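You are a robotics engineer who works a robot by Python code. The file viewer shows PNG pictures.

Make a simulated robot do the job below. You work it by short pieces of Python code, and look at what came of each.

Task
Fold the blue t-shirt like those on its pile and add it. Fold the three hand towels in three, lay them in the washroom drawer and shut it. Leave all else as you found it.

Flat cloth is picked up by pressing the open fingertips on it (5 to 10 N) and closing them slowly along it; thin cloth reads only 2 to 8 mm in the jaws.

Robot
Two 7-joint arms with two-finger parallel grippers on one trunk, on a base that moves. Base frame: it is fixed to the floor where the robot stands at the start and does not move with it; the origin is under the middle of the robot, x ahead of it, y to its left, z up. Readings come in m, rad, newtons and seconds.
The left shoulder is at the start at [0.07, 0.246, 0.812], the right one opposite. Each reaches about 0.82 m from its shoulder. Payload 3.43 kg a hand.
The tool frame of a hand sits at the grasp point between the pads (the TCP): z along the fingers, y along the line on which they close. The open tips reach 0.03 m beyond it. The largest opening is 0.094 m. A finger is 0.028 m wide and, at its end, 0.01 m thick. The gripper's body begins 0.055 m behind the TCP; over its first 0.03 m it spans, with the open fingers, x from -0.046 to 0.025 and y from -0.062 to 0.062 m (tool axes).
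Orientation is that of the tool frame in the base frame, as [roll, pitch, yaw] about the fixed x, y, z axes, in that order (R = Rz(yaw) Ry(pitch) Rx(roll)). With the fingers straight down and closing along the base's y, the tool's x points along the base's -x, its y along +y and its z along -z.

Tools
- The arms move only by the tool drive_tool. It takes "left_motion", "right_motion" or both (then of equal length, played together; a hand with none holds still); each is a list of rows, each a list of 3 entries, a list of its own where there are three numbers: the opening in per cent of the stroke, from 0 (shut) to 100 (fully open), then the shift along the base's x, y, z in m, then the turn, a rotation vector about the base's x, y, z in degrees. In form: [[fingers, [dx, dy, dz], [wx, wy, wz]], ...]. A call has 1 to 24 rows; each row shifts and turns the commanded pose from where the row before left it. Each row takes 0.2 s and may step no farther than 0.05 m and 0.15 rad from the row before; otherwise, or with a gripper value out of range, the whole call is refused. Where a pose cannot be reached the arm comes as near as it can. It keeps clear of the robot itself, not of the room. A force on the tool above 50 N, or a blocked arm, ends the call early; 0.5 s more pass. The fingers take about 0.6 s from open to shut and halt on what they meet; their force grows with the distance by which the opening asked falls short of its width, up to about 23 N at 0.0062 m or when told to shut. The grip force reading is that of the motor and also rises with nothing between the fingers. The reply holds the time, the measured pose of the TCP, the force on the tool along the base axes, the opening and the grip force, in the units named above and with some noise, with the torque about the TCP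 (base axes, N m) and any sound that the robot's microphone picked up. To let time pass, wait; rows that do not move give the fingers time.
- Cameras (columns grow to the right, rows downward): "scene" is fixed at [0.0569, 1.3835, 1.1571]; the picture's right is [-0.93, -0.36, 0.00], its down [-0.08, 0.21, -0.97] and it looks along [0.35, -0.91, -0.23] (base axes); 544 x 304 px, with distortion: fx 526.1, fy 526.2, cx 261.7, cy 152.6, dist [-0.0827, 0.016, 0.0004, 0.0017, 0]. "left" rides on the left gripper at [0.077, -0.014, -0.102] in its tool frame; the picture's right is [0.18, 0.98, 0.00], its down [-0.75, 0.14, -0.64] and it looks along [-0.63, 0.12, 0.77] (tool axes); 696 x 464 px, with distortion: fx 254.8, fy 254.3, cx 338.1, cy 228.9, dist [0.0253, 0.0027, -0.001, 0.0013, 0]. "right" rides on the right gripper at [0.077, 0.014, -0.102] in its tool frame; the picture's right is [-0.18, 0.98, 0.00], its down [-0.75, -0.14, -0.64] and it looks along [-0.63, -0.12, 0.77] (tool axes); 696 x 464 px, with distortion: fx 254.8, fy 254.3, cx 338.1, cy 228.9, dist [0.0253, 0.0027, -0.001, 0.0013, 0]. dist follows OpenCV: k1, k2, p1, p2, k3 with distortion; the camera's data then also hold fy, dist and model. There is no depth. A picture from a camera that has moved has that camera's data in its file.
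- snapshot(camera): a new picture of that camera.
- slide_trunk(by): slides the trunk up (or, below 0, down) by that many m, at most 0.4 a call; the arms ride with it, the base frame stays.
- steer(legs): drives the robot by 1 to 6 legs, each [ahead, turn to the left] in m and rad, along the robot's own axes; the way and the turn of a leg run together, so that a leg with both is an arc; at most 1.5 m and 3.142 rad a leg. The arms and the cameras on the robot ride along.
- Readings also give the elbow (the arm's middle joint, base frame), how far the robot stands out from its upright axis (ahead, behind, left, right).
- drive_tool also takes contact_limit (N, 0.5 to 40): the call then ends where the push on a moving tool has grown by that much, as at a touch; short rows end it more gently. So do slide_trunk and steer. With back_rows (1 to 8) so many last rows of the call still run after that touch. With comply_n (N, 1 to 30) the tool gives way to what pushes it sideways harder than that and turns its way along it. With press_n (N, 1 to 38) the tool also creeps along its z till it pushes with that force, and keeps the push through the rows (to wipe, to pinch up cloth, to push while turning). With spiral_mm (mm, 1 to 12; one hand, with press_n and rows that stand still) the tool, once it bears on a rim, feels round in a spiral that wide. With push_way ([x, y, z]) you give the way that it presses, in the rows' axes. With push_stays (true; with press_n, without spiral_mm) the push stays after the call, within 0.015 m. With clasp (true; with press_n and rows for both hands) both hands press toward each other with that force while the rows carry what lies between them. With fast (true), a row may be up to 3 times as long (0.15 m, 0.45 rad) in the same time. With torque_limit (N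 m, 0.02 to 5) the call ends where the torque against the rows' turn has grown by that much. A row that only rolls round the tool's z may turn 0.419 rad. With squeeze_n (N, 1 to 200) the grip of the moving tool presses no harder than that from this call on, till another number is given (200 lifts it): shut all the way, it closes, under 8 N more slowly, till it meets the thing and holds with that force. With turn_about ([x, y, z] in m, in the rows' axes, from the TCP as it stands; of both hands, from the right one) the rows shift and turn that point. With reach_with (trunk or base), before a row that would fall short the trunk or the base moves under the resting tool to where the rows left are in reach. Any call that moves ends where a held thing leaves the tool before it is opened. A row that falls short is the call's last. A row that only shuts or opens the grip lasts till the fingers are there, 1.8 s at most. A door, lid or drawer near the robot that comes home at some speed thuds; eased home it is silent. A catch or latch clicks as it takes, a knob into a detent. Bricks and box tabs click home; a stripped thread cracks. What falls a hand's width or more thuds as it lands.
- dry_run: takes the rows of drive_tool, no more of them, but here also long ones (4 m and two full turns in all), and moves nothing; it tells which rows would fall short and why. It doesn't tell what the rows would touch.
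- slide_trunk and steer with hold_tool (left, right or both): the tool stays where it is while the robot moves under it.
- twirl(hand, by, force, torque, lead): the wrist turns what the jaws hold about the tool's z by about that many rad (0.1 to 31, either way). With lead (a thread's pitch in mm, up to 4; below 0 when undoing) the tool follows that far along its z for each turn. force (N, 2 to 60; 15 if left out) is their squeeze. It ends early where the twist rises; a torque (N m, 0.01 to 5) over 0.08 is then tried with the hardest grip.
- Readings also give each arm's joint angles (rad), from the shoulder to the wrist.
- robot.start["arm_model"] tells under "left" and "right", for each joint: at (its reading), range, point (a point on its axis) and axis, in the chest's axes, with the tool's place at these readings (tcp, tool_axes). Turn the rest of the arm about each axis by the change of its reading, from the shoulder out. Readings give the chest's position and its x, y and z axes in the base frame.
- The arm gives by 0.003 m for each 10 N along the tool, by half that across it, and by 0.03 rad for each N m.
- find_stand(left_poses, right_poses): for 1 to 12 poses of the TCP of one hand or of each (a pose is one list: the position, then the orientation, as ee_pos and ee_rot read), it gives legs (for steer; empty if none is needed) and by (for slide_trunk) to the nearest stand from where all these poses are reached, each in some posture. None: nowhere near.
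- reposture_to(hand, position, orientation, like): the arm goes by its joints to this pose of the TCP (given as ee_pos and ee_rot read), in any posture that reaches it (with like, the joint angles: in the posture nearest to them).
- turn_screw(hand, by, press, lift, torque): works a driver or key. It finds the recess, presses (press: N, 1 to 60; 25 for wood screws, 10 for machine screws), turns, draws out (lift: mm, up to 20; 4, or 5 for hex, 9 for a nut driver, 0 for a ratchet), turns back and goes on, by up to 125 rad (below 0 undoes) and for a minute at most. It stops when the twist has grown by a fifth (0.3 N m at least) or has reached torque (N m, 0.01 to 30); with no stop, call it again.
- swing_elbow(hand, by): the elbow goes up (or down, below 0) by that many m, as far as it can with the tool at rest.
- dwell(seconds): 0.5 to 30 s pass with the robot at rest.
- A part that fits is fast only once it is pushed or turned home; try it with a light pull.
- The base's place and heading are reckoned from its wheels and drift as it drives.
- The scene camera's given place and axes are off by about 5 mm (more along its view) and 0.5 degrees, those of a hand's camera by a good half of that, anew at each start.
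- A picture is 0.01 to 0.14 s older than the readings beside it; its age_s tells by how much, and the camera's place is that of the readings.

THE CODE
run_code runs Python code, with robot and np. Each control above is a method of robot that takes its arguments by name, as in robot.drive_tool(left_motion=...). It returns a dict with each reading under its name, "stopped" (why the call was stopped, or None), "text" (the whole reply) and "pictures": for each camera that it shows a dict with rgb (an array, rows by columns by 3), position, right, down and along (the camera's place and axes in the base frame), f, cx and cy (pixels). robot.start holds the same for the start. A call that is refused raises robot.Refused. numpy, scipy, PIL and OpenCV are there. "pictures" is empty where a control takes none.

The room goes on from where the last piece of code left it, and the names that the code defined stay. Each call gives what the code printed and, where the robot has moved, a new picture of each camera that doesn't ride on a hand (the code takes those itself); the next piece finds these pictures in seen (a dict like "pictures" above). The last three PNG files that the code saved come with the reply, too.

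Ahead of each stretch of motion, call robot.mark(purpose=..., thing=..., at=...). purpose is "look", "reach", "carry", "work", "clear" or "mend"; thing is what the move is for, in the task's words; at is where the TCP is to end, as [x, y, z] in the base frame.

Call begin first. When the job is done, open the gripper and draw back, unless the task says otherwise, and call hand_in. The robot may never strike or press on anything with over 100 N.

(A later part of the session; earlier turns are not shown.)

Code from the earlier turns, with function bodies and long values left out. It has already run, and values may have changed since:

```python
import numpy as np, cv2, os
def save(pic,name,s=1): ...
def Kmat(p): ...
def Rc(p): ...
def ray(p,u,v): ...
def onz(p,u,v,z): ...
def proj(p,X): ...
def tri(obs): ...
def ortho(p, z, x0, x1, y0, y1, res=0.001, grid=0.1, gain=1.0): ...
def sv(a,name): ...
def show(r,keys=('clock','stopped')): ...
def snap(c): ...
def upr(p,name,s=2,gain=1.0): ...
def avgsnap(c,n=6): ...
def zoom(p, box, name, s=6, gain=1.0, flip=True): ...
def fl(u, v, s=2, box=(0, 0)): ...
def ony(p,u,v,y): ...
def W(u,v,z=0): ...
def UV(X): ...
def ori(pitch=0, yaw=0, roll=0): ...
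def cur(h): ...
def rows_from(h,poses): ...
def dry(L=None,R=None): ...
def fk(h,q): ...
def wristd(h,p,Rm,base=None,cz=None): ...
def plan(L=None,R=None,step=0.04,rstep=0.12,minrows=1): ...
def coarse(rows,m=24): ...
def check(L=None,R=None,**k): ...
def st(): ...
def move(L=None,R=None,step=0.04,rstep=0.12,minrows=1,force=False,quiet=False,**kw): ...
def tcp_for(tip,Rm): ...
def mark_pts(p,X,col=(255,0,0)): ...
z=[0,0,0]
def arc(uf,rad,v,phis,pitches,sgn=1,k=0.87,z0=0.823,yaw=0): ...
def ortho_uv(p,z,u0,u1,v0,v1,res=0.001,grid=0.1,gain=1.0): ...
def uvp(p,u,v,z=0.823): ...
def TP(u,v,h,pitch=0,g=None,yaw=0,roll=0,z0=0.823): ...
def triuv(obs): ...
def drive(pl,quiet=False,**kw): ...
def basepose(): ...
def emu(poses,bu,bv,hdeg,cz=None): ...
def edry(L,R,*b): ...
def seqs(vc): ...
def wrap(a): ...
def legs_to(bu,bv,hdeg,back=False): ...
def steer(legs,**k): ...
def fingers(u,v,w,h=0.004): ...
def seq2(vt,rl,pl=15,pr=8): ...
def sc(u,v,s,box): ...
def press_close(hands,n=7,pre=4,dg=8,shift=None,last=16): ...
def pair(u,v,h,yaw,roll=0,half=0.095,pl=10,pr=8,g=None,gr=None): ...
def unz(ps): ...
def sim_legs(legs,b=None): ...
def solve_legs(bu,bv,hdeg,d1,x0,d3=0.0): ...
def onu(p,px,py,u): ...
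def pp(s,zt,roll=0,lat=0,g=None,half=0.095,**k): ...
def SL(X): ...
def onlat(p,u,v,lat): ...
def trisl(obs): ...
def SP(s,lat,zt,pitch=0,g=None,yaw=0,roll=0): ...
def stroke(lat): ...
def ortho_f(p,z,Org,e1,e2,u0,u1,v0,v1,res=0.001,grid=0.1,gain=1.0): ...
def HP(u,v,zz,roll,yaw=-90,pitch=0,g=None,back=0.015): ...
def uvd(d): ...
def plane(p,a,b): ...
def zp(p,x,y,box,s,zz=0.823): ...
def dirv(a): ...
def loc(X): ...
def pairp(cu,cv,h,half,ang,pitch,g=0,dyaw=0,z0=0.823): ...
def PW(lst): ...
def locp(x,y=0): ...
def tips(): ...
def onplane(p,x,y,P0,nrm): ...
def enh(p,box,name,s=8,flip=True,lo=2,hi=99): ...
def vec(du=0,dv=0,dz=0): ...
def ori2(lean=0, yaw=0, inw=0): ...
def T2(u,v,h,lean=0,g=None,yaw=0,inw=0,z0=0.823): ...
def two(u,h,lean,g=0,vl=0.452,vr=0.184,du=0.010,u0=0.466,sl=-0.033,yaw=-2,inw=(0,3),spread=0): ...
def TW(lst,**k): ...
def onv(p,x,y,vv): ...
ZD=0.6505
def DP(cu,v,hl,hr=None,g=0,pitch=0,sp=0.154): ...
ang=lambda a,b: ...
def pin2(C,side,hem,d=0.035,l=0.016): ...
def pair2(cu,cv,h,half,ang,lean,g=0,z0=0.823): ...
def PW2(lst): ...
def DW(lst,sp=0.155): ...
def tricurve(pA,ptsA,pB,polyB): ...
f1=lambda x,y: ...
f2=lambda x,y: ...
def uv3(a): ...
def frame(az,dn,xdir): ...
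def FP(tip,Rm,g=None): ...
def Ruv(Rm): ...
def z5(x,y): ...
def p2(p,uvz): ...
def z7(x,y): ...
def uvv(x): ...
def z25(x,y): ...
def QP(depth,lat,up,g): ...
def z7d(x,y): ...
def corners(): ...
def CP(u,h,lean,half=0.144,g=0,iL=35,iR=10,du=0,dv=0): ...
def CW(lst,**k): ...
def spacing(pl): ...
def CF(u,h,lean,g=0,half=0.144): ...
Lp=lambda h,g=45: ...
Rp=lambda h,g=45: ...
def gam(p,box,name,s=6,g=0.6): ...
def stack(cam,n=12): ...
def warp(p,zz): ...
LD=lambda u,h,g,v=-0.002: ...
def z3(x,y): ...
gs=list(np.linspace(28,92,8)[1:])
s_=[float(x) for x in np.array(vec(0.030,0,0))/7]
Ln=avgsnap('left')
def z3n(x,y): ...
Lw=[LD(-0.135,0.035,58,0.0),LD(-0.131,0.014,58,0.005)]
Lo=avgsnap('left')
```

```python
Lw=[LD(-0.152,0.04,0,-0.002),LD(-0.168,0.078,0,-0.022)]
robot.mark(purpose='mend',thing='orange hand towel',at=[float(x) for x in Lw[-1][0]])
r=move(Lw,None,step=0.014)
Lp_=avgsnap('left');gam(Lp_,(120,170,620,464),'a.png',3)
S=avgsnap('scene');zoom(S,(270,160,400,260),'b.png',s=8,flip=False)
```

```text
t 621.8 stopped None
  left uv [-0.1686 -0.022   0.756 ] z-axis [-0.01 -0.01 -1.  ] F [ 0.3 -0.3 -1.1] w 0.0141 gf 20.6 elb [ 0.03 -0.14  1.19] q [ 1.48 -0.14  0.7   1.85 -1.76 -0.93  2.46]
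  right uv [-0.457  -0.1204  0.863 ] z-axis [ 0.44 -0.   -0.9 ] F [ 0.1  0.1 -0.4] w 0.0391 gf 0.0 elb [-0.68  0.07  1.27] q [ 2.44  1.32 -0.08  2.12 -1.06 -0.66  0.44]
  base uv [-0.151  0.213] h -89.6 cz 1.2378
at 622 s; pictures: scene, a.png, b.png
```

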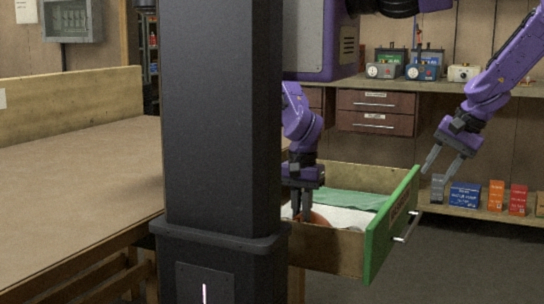

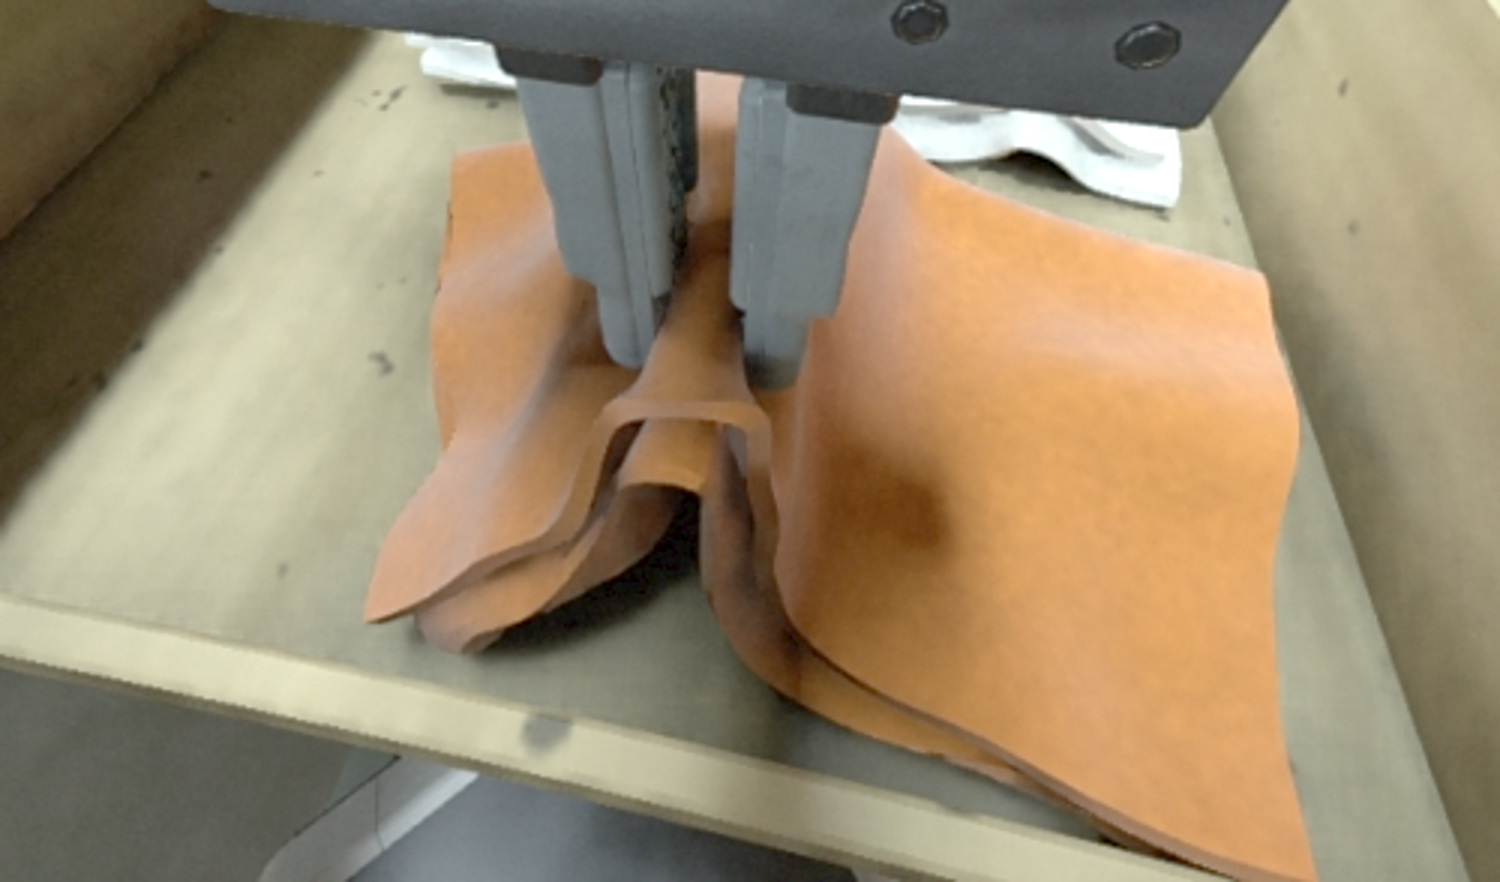

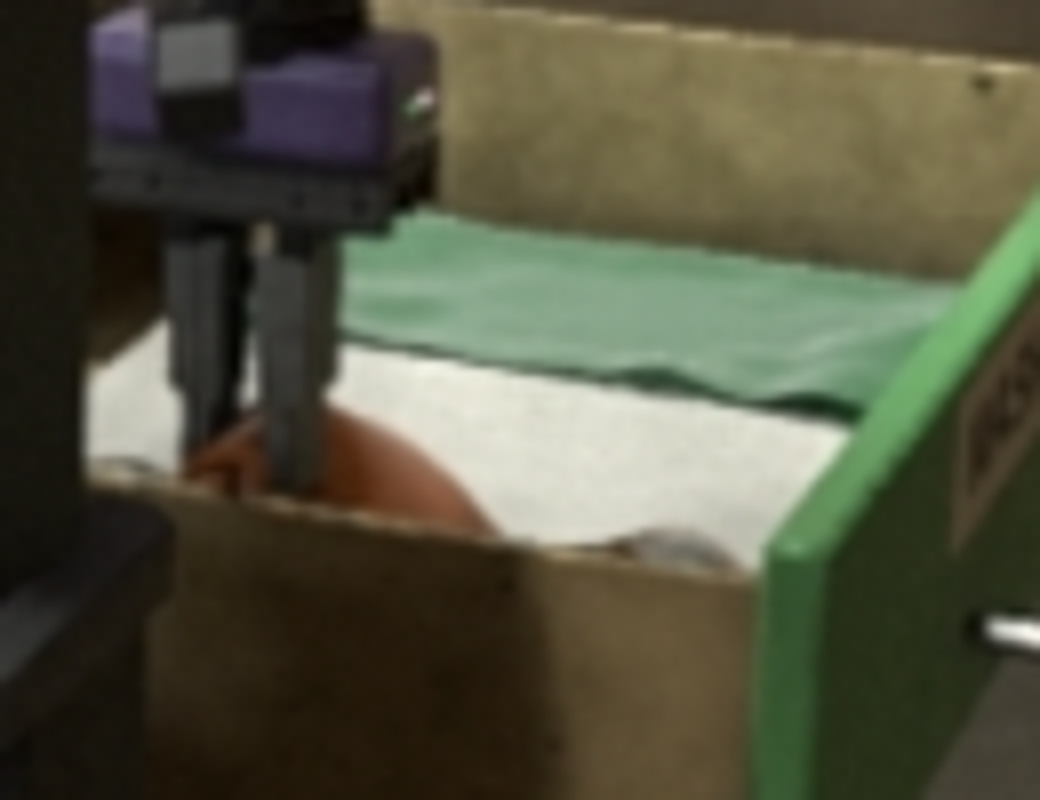

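```python
Lq=dict(Lp_);Lq['rgb']=np.mean([snap('left')['rgb'].astype(float) for i in range(14)],0)
gam(Lq,(230,310,370,410),'a.png',10,g=0.75)
def z3p(x,y): return ((x/3+120)*2,(y/3+170)*2)
for a in [(365,620),(420,615),(470,652),(497,636)]: print(a,[uvp(Lq,*z3p(*a),zz) for zz in (0.653,0.67,0.685)])
```

```text
(365, 620) [array([-0.098,  0.03 ]), array([-0.105,  0.032]), array([-0.111,  0.034])]
(420, 615) [array([-0.11 ,  0.027]), array([-0.116,  0.029]), array([-0.122,  0.031])]
(470, 652) [array([-0.125,  0.032]), array([-0.129,  0.034]), array([-0.134,  0.035])]
(497, 636) [array([-0.129,  0.028]), array([-0.134,  0.03 ]), array([-0.138,  0.032])]
at 622 s; pictures: a.png
```

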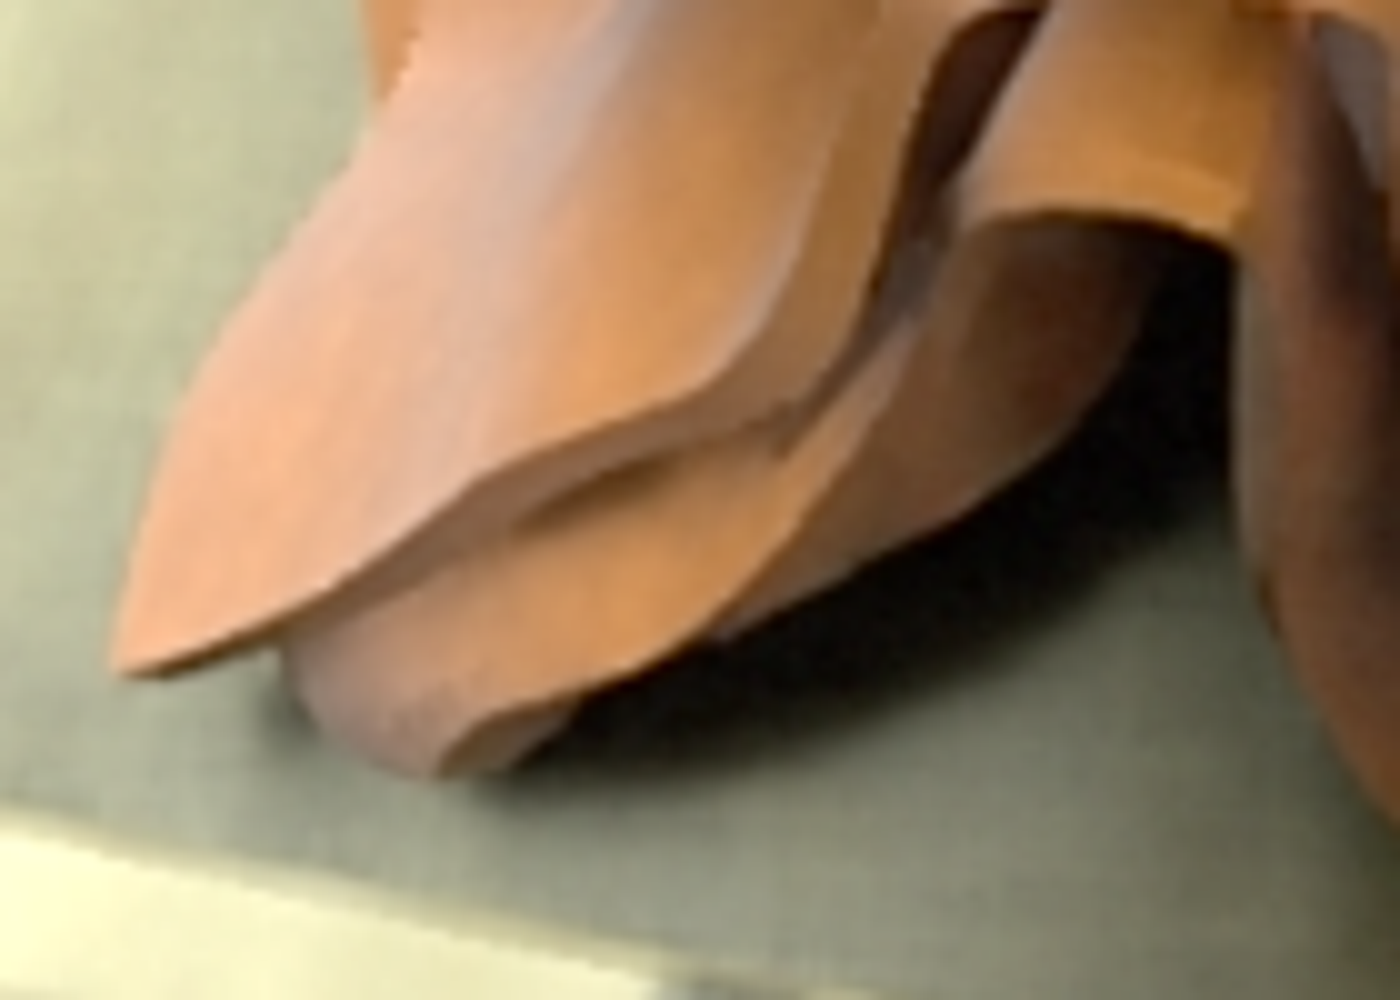

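```python
LDr=lambda u,h,g,v,roll:TP(u,v,h,0,g,yaw=-90,roll=roll,z0=ZD)
r=move([LDr(-0.180,0.097,0,-0.030,15)],None,step=0.012,rstep=0.09)
Lq=snap('left');Lq=dict(Lq);Lq['rgb']=np.mean([snap('left')['rgb'].astype(float) for i in range(10)],0)
gam(Lq,(150,170,620,464),'a.png',3);gam(Lq,(250,310,410,440),'b.png',8,g=0.75)
```

```text
t 622.9 stopped None
  left uv [-0.1882 -0.0297  0.7767] z-axis [ 0.26 -0.   -0.97] F [ 0.5 -0.5 -1.2] w 0.0141 gf 20.4 elb [ 0.   -0.13  1.17] q [ 1.41 -0.25  0.83  1.66 -1.33 -1.34  2.37]
  right uv [-0.4572 -0.1205  0.8629] z-axis [ 0.44 -0.   -0.9 ] F [ 0.   0.1 -0.4] w 0.0391 gf 0.1 elb [-0.68  0.07  1.27] q [ 2.44  1.32 -0.08  2.12 -1.06 -0.66  0.44]
  base uv [-0.151  0.213] h -89.6 cz 1.2378
at 623 s; pictures: scene, a.png, b.png
```

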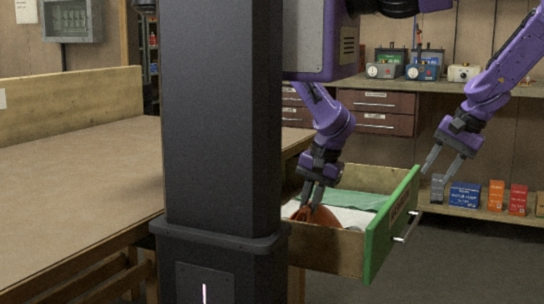

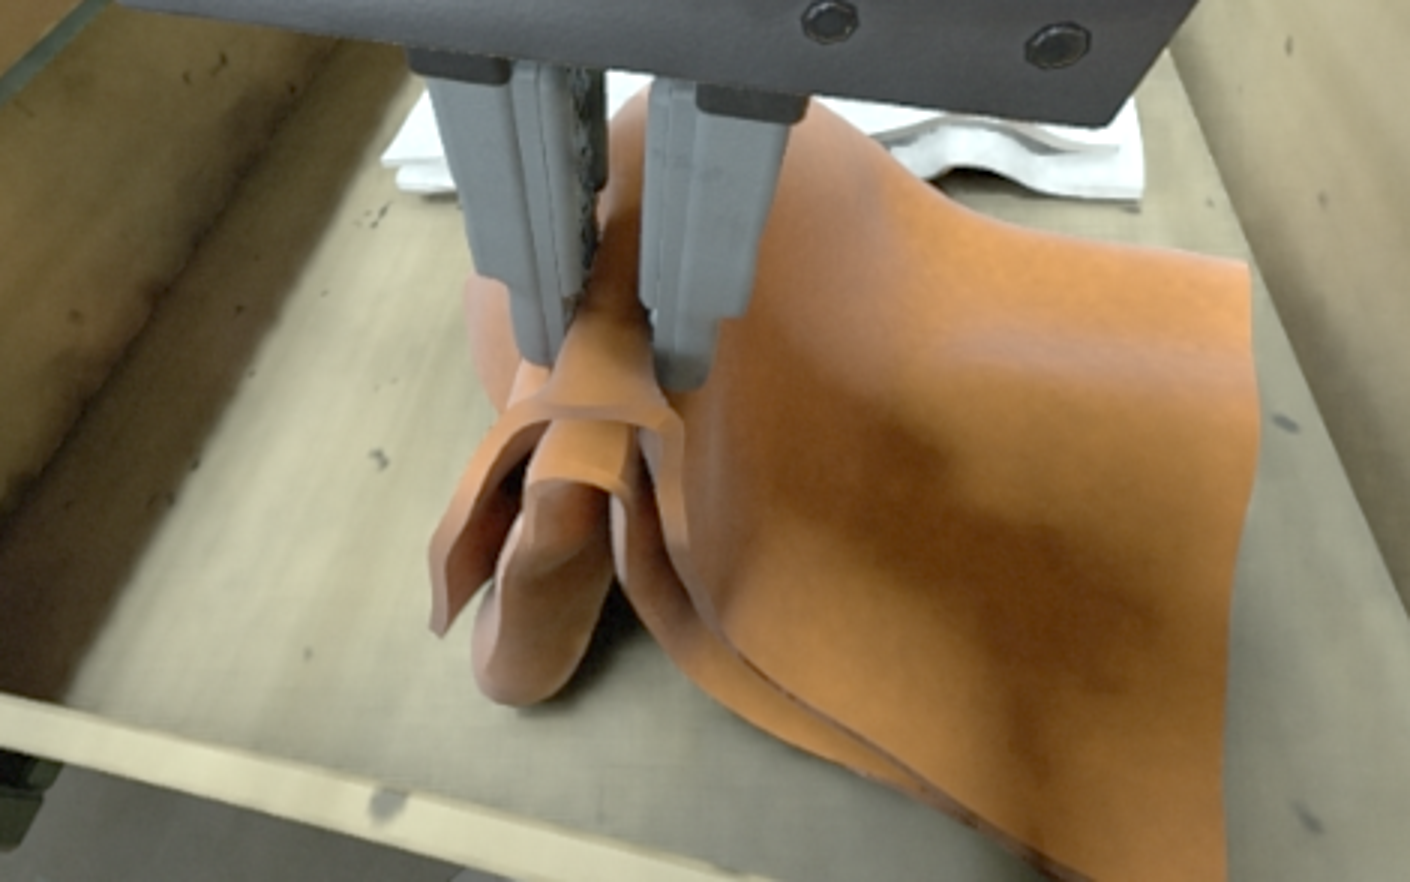

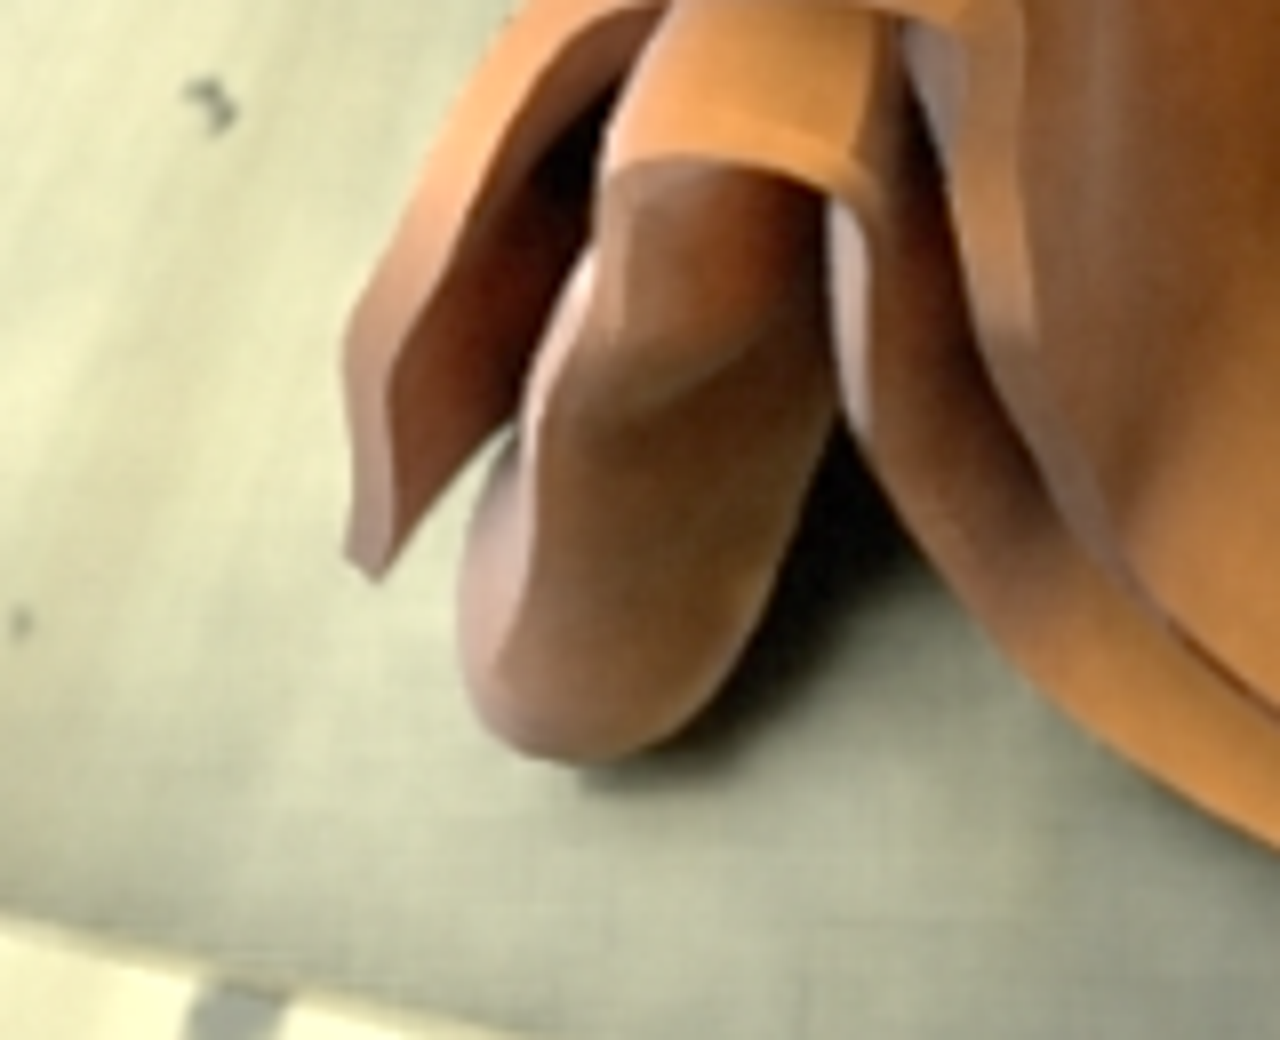

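```python
Lw=[LDr(-0.150,0.100,0,-0.030,18),LDr(-0.170,0.082,0,-0.030,18),LDr(-0.193,0.056,0,-0.030,15)]
robot.mark(purpose='mend',thing='orange hand towel',at=[float(x) for x in LDr(-0.146,0.015,0,0.003,0)[0]])
r=move(Lw,None,step=0.012,rstep=0.09)
Lq=snap('left');Lq=dict(Lq);Lq['rgb']=np.mean([snap('left')['rgb'].astype(float) for i in range(10)],0)
gam(Lq,(150,170,620,464),'a.png',3)
```

```text
t 625.1 stopped None
  left uv [-0.2    -0.0302  0.7353] z-axis [ 0.27  0.   -0.96] F [ 0.4 -0.6  0.5] w 0.0141 gf 20.0 elb [ 0.   -0.11  1.12] q [ 1.22 -0.24  0.84  1.48 -1.42 -1.41  2.32]
  right uv [-0.457  -0.1205  0.863 ] z-axis [ 0.44 -0.   -0.9 ] F [ 0.   0.1 -0.3] w 0.0391 gf 0.0 elb [-0.68  0.07  1.27] q [ 2.44  1.32 -0.07  2.12 -1.06 -0.66  0.44]
  base uv [-0.151  0.213] h -89.6 cz 1.238
at 625 s; pictures: scene, a.png
```

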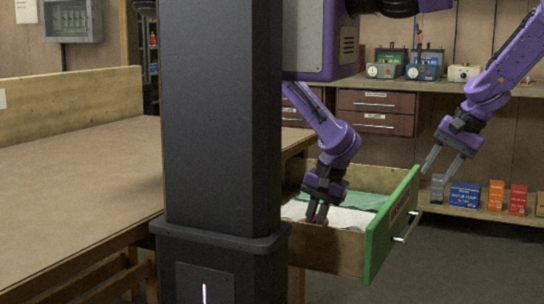

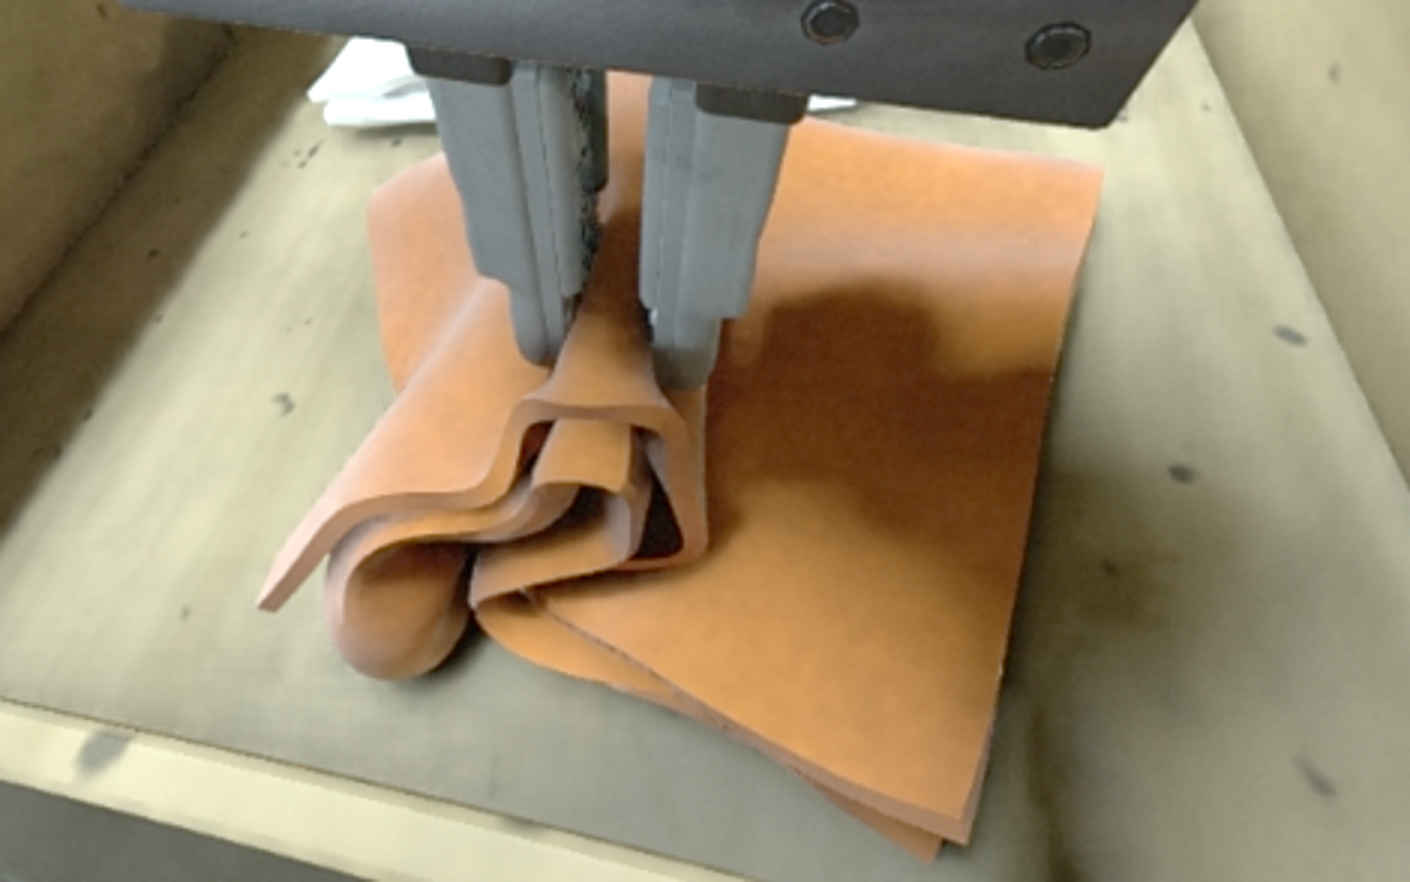

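```python
def z3q(x,y): return ((x/3+150)*2,(y/3+170)*2)
print(UV(Lq['position']))
for a in [(545,485),(500,525),(420,535),(360,560),(338,610),(345,655),(400,680),(465,630),(475,605),(262,606)]:
    print(a,[(zz,tuple(uvp(Lq,*z3q(*a),zz))) for zz in (0.652,0.67,0.685,0.70)])
gam(Lq,(230,310,390,410),'b.png',9,g=0.75)
print('right end',uvp(Lq,*z3q(1100,172),0.664),uvp(Lq,*z3q(968,840),0.668),'far left',uvp(Lq,*z3q(368,205),0.664))
```

```text
[-0.24253033  0.04627279  0.8299    ]
(545, 485) [(0.652, (np.float64(-0.161), np.float64(-0.015))), (0.67, (np.float64(-0.17), np.float64(-0.009))), (0.685, (np.float64(-0.176), np.float64(-0.004))), (0.7, (np.float64(-0.183), np.float64(0.001)))]
(500, 525) [(0.652, (np.float64(-0.152), np.float64(-0.005))), (0.67, (np.float64(-0.161), np.float64(0.0))), (0.685, (np.float64(-0.169), np.float64(0.005))), (0.7, (np.float64(-0.177), np.float64(0.009)))]
(420, 535) [(0.652, (np.float64(-0.132), np.float64(-0.001))), (0.67, (np.float64(-0.143), np.float64(0.004))), (0.685, (np.float64(-0.152), np.float64(0.008))), (0.7, (np.float64(-0.162), np.float64(0.012)))]
(360, 560) [(0.652, (np.float64(-0.118), np.float64(0.007))), (0.67, (np.float64(-0.13), np.float64(0.011))), (0.685, (np.float64(-0.141), np.float64(0.014))), (0.7, (np.float64(-0.151), np.float64(0.017)))]
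(338, 610) [(0.652, (np.float64(-0.117), np.float64(0.018))), (0.67, (np.float64(-0.13), np.float64(0.021))), (0.685, (np.float64(-0.14), np.float64(0.023))), (0.7, (np.float64(-0.151), np.float64(0.025)))]
(345, 655) [(0.652, (np.float64(-0.123), np.float64(0.026))), (0.67, (np.float64(-0.135), np.float64(0.028))), (0.685, (np.float64(-0.145), np.float64(0.03))), (0.7, (np.float64(-0.155), np.float64(0.032)))]
(400, 680) [(0.652, (np.float64(-0.139), np.float64(0.029))), (0.67, (np.float64(-0.149), np.float64(0.031))), (0.685, (np.float64(-0.158), np.float64(0.032))), (0.7, (np.float64(-0.167), np.float64(0.034)))]
(465, 630) [(0.652, (np.float64(-0.151), np.float64(0.018))), (0.67, (np.float64(-0.16), np.float64(0.021))), (0.685, (np.float64(-0.168), np.float64(0.023))), (0.7, (np.float64(-0.176), np.float64(0.025)))]
(475, 605) [(0.652, (np.float64(-0.152), np.float64(0.013))), (0.67, (np.float64(-0.161), np.float64(0.016))), (0.685, (np.float64(-0.168), np.float64(0.019))), (0.7, (np.float64(-0.176), np.float64(0.022)))]
(262, 606) [(0.652, (np.float64(-0.095), np.float64(0.019))), (0.67, (np.float64(-0.11), np.float64(0.022))), (0.685, (np.float64(-0.123), np.float64(0.024))), (0.7, (np.float64(-0.135), np.float64(0.027)))]
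right end [-0.295 -0.103] [-0.251  0.036] far left [-0.077 -0.1  ]
at 625 s; pictures: b.png
```

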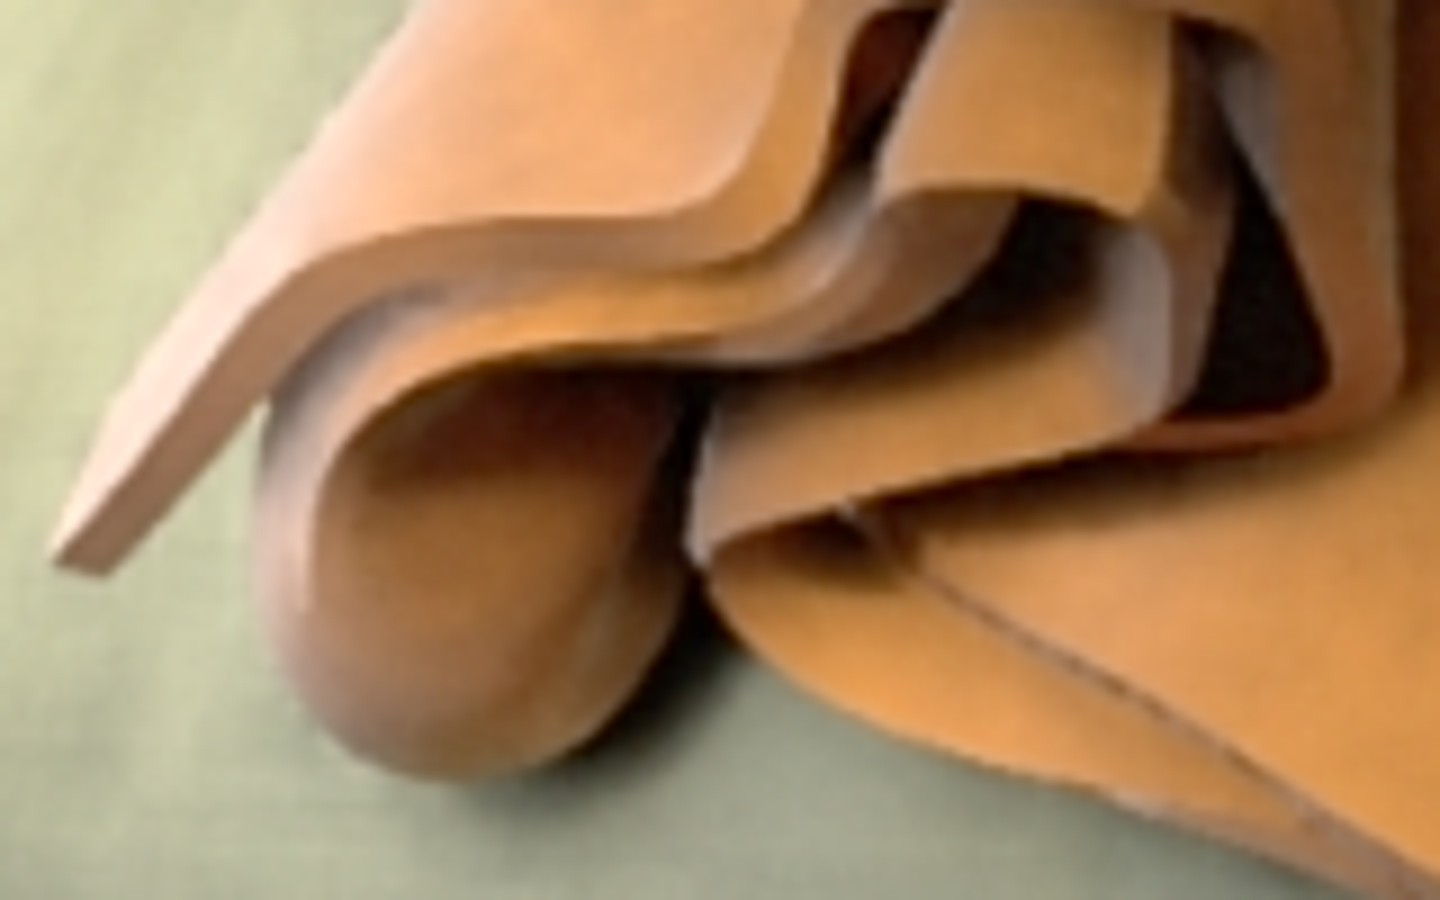

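```python
r=move([LDr(-0.228,0.047,0,-0.030,12)],None,step=0.009,rstep=0.09,contact_limit=8)
Lq=snap('left');Lq=dict(Lq);Lq['rgb']=np.mean([snap('left')['rgb'].astype(float) for i in range(10)],0)
gam(Lq,(150,170,620,464),'a.png',3)
```

```text
t 627.1 stopped None
  left uv [-0.2342 -0.0301  0.7269] z-axis [ 0.21  0.   -0.98] F [ 1.  -0.4  0. ] w 0.0141 gf 19.4 elb [-0.   -0.09  1.1 ] q [ 1.12 -0.26  0.91  1.38 -1.48 -1.42  2.27]
  right uv [-0.4572 -0.1204  0.8629] z-axis [ 0.44 -0.   -0.9 ] F [-0.1  0.  -0.3] w 0.0391 gf 0.1 elb [-0.68  0.07  1.27] q [ 2.44  1.32 -0.07  2.12 -1.06 -0.66  0.44]
  base uv [-0.151  0.213] h -89.6 cz 1.2381
at 627 s; pictures: scene, a.png
```

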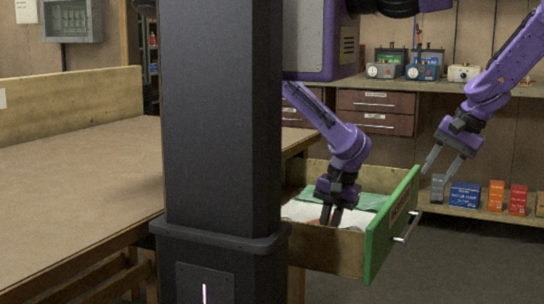

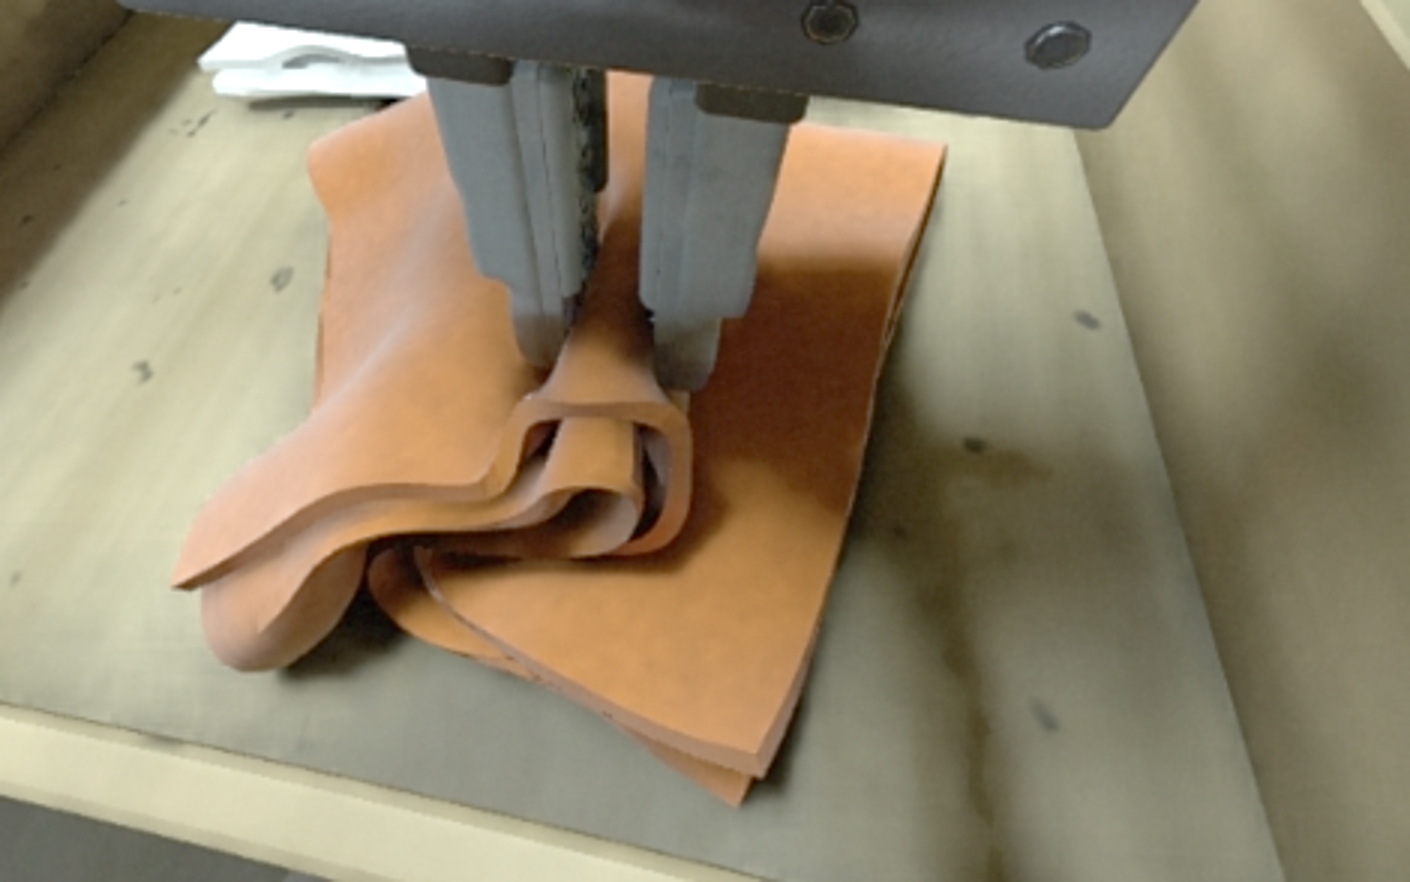

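```python
r=move([LDr(-0.19,0.041,0,-0.026,9),LDr(-0.145,0.032,0,-0.018,4)],None,step=0.009,rstep=0.09,contact_limit=8)
Lq=snap('left');Lq=dict(Lq);Lq['rgb']=np.mean([snap('left')['rgb'].astype(float) for i in range(10)],0)
gam(Lq,(150,170,620,464),'a.png',3)
```

```text
t 631.2 stopped None
  left uv [-0.1484 -0.018   0.7143] z-axis [ 0.07 -0.   -1.  ] F [-2.  -0.6  3.7] w 0.0141 gf 19.8 elb [ 0.08 -0.12  1.11] q [ 1.19  0.04  0.81  1.74 -1.83 -1.2   2.37]
  right uv [-0.4572 -0.1203  0.8629] z-axis [ 0.44 -0.   -0.9 ] F [-0.1  0.1 -0.4] w 0.0391 gf 0.1 elb [-0.68  0.07  1.27] q [ 2.43  1.32 -0.07  2.12 -1.06 -0.66  0.44]
  base uv [-0.151  0.213] h -89.6 cz 1.2385
at 631 s; pictures: scene, a.png
```

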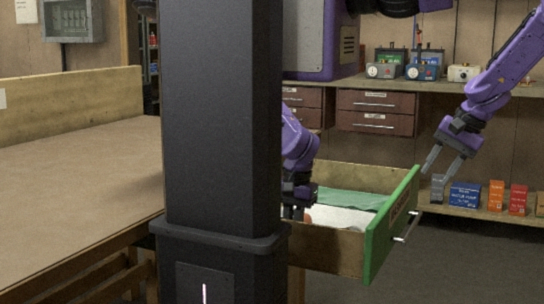

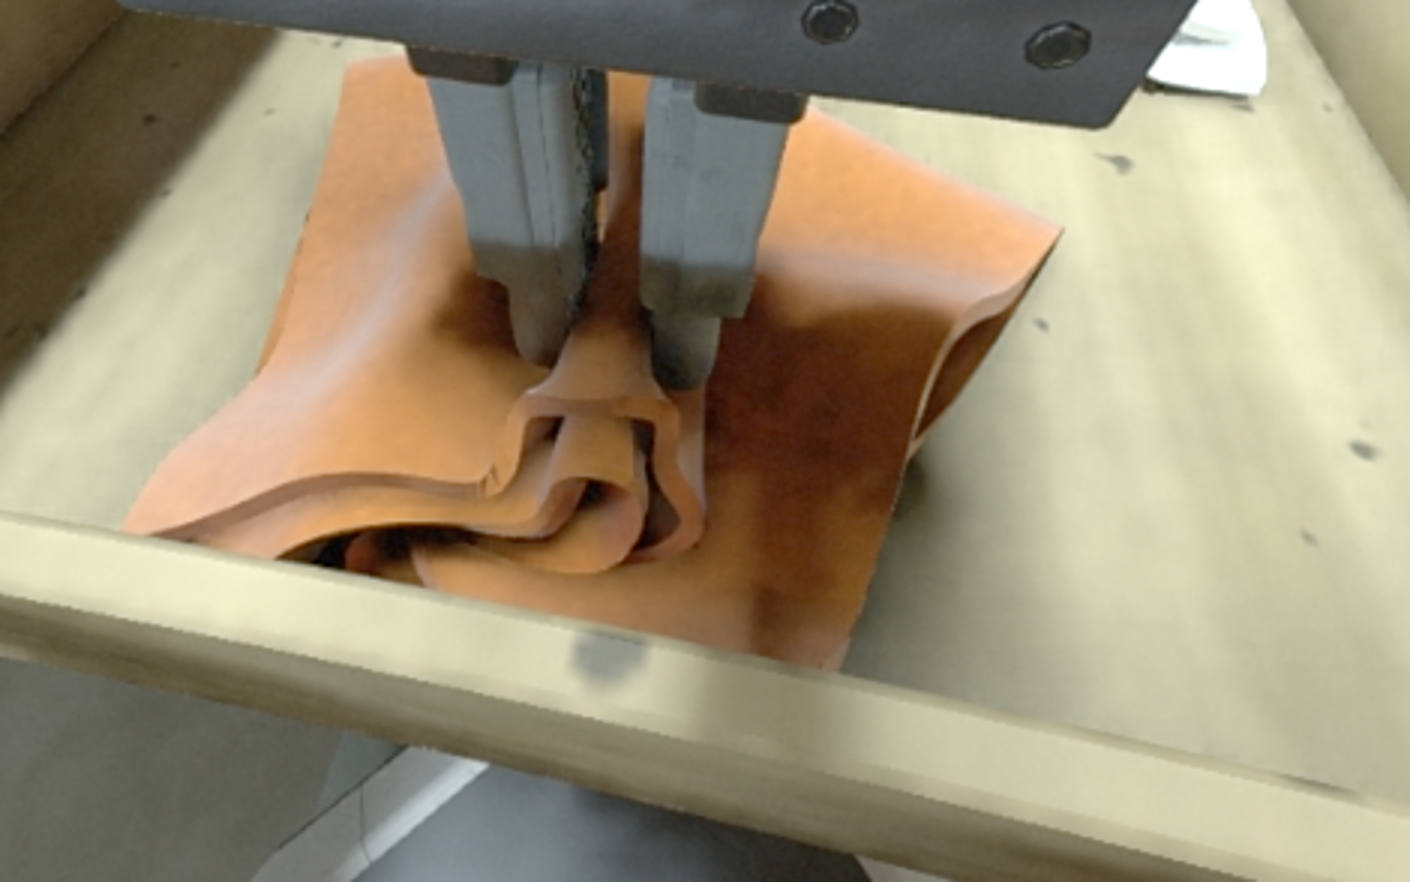

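```python
robot.mark(purpose='mend',thing='orange hand towel',at=[float(x) for x in LDr(-0.14,0.015,0,0.0,0)[0]])
r=move([LDr(-0.20,0.033,0,-0.022,2),LDr(-0.250,0.033,0,-0.022,0)],None,step=0.012,rstep=0.09,contact_limit=8)
Lq=snap('left');Lq=dict(Lq);Lq['rgb']=np.mean([snap('left')['rgb'].astype(float) for i in range(8)],0)
gam(Lq,(150,170,620,464),'a.png',3)
```

```text
t 635.9 stopped None
  left uv [-0.2479 -0.0222  0.7126] z-axis [ 0.01 -0.   -1.  ] F [ 2.3 -0.6  4.4] w 0.0141 gf 19.7 elb [ 0.02 -0.1   1.09] q [ 1.09 -0.18  0.91  1.45 -1.72 -1.19  2.26]
  right uv [-0.4569 -0.1203  0.8631] z-axis [ 0.44 -0.   -0.9 ] F [ 0.1  0.1 -0.1] w 0.0391 gf 0.0 elb [-0.68  0.07  1.27] q [ 2.44  1.32 -0.08  2.12 -1.06 -0.66  0.44]
  base uv [-0.151  0.213] h -89.6 cz 1.2377
at 636 s; pictures: scene, a.png
```

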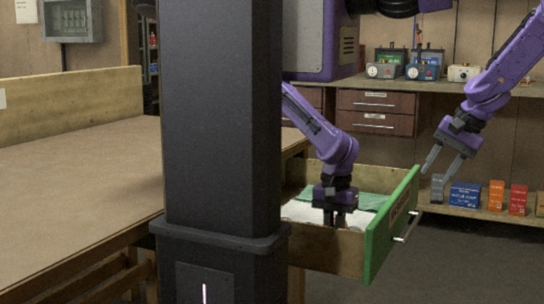

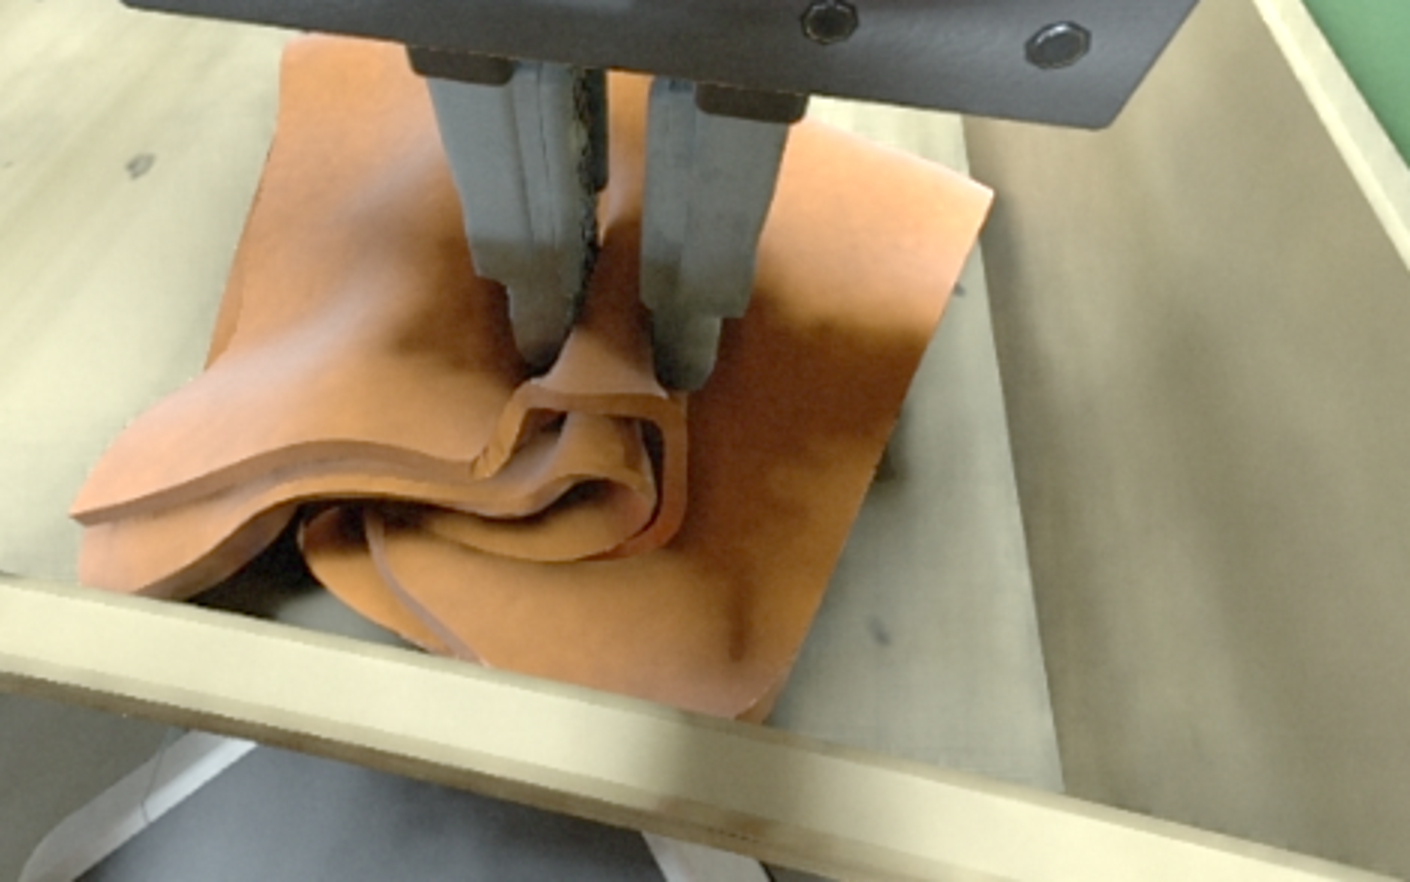

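```python
r=move([LDr(-0.243,0.056,0,-0.022,3),LDr(-0.21,0.060,0,-0.020,5),LDr(-0.175,0.053,0,-0.016,5)],None,step=0.012,rstep=0.09)
Lq=snap('left');Lq=dict(Lq);Lq['rgb']=np.mean([snap('left')['rgb'].astype(float) for i in range(8)],0)
gam(Lq,(150,170,620,464),'a.png',3)
```

```text
t 638.1 stopped None
  left uv [-0.1791 -0.0159  0.7324] z-axis [ 0.08 -0.   -1.  ] F [-0.5 -0.7 -0.4] w 0.0137 gf 19.9 elb [ 0.06 -0.12  1.12] q [ 1.2  -0.04  0.86  1.71 -1.73 -1.25  2.38]
  right uv [-0.457  -0.1205  0.863 ] z-axis [ 0.44 -0.   -0.9 ] F [ 0.   0.3 -0.3] w 0.0391 gf 0.0 elb [-0.68  0.07  1.27] q [ 2.44  1.32 -0.07  2.12 -1.06 -0.66  0.44]
  base uv [-0.151  0.213] h -89.6 cz 1.2378
at 638 s; pictures: scene, a.png
```

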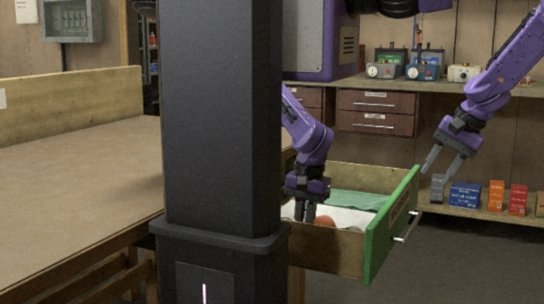

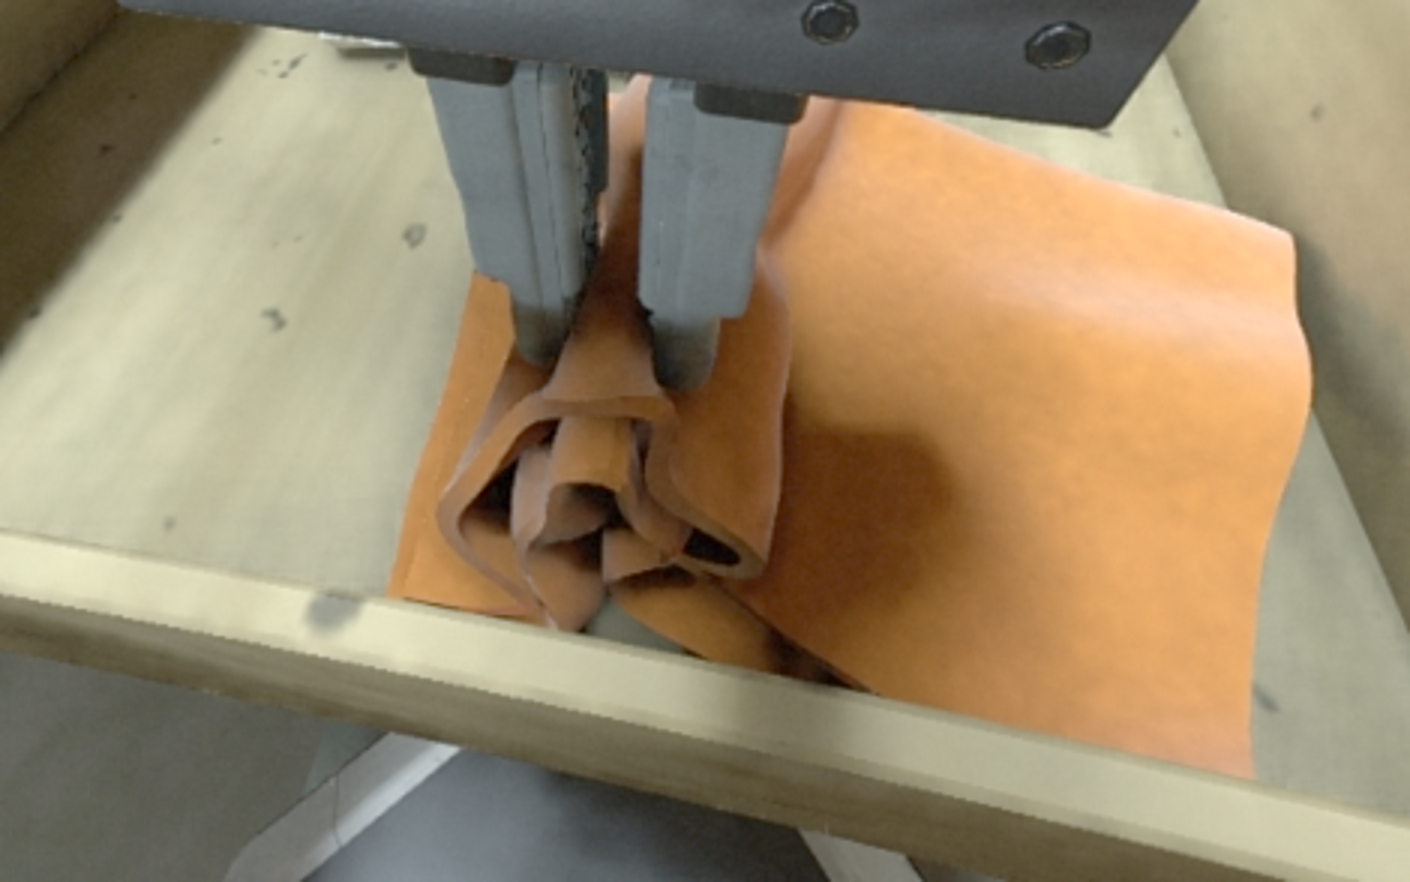

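```python
r=move([LDr(-0.175,0.056,45,-0.016,5)],None,minrows=3,quiet=True)
r=move([LDr(-0.17,0.085,45,-0.018,3),LDr(-0.135,0.092,20,-0.025,0)],None,step=0.016,rstep=0.09)
Lq=snap('left');Lq=dict(Lq);Lq['rgb']=np.mean([snap('left')['rgb'].astype(float) for i in range(8)],0)
gam(Lq,(150,170,620,464),'a.png',3)
```

```text
t 640.6 stopped None
  left uv [-0.1348 -0.0251  0.7733] z-axis [ 0. -0. -1.] F [-0.1 -0.6 -0.6] w 0.0186 gf 0.1 elb [ 0.12 -0.13  1.15] q [ 1.33  0.17  0.86  1.98 -1.83 -1.21  2.39]
  right uv [-0.4571 -0.1204  0.863 ] z-axis [ 0.44 -0.   -0.9 ] F [ 0.3 -0.3 -0.4] w 0.0391 gf 0.1 elb [-0.68  0.07  1.27] q [ 2.44  1.32 -0.07  2.12 -1.06 -0.66  0.44]
  base uv [-0.151  0.213] h -89.6 cz 1.2378
at 641 s; pictures: scene, a.png
```

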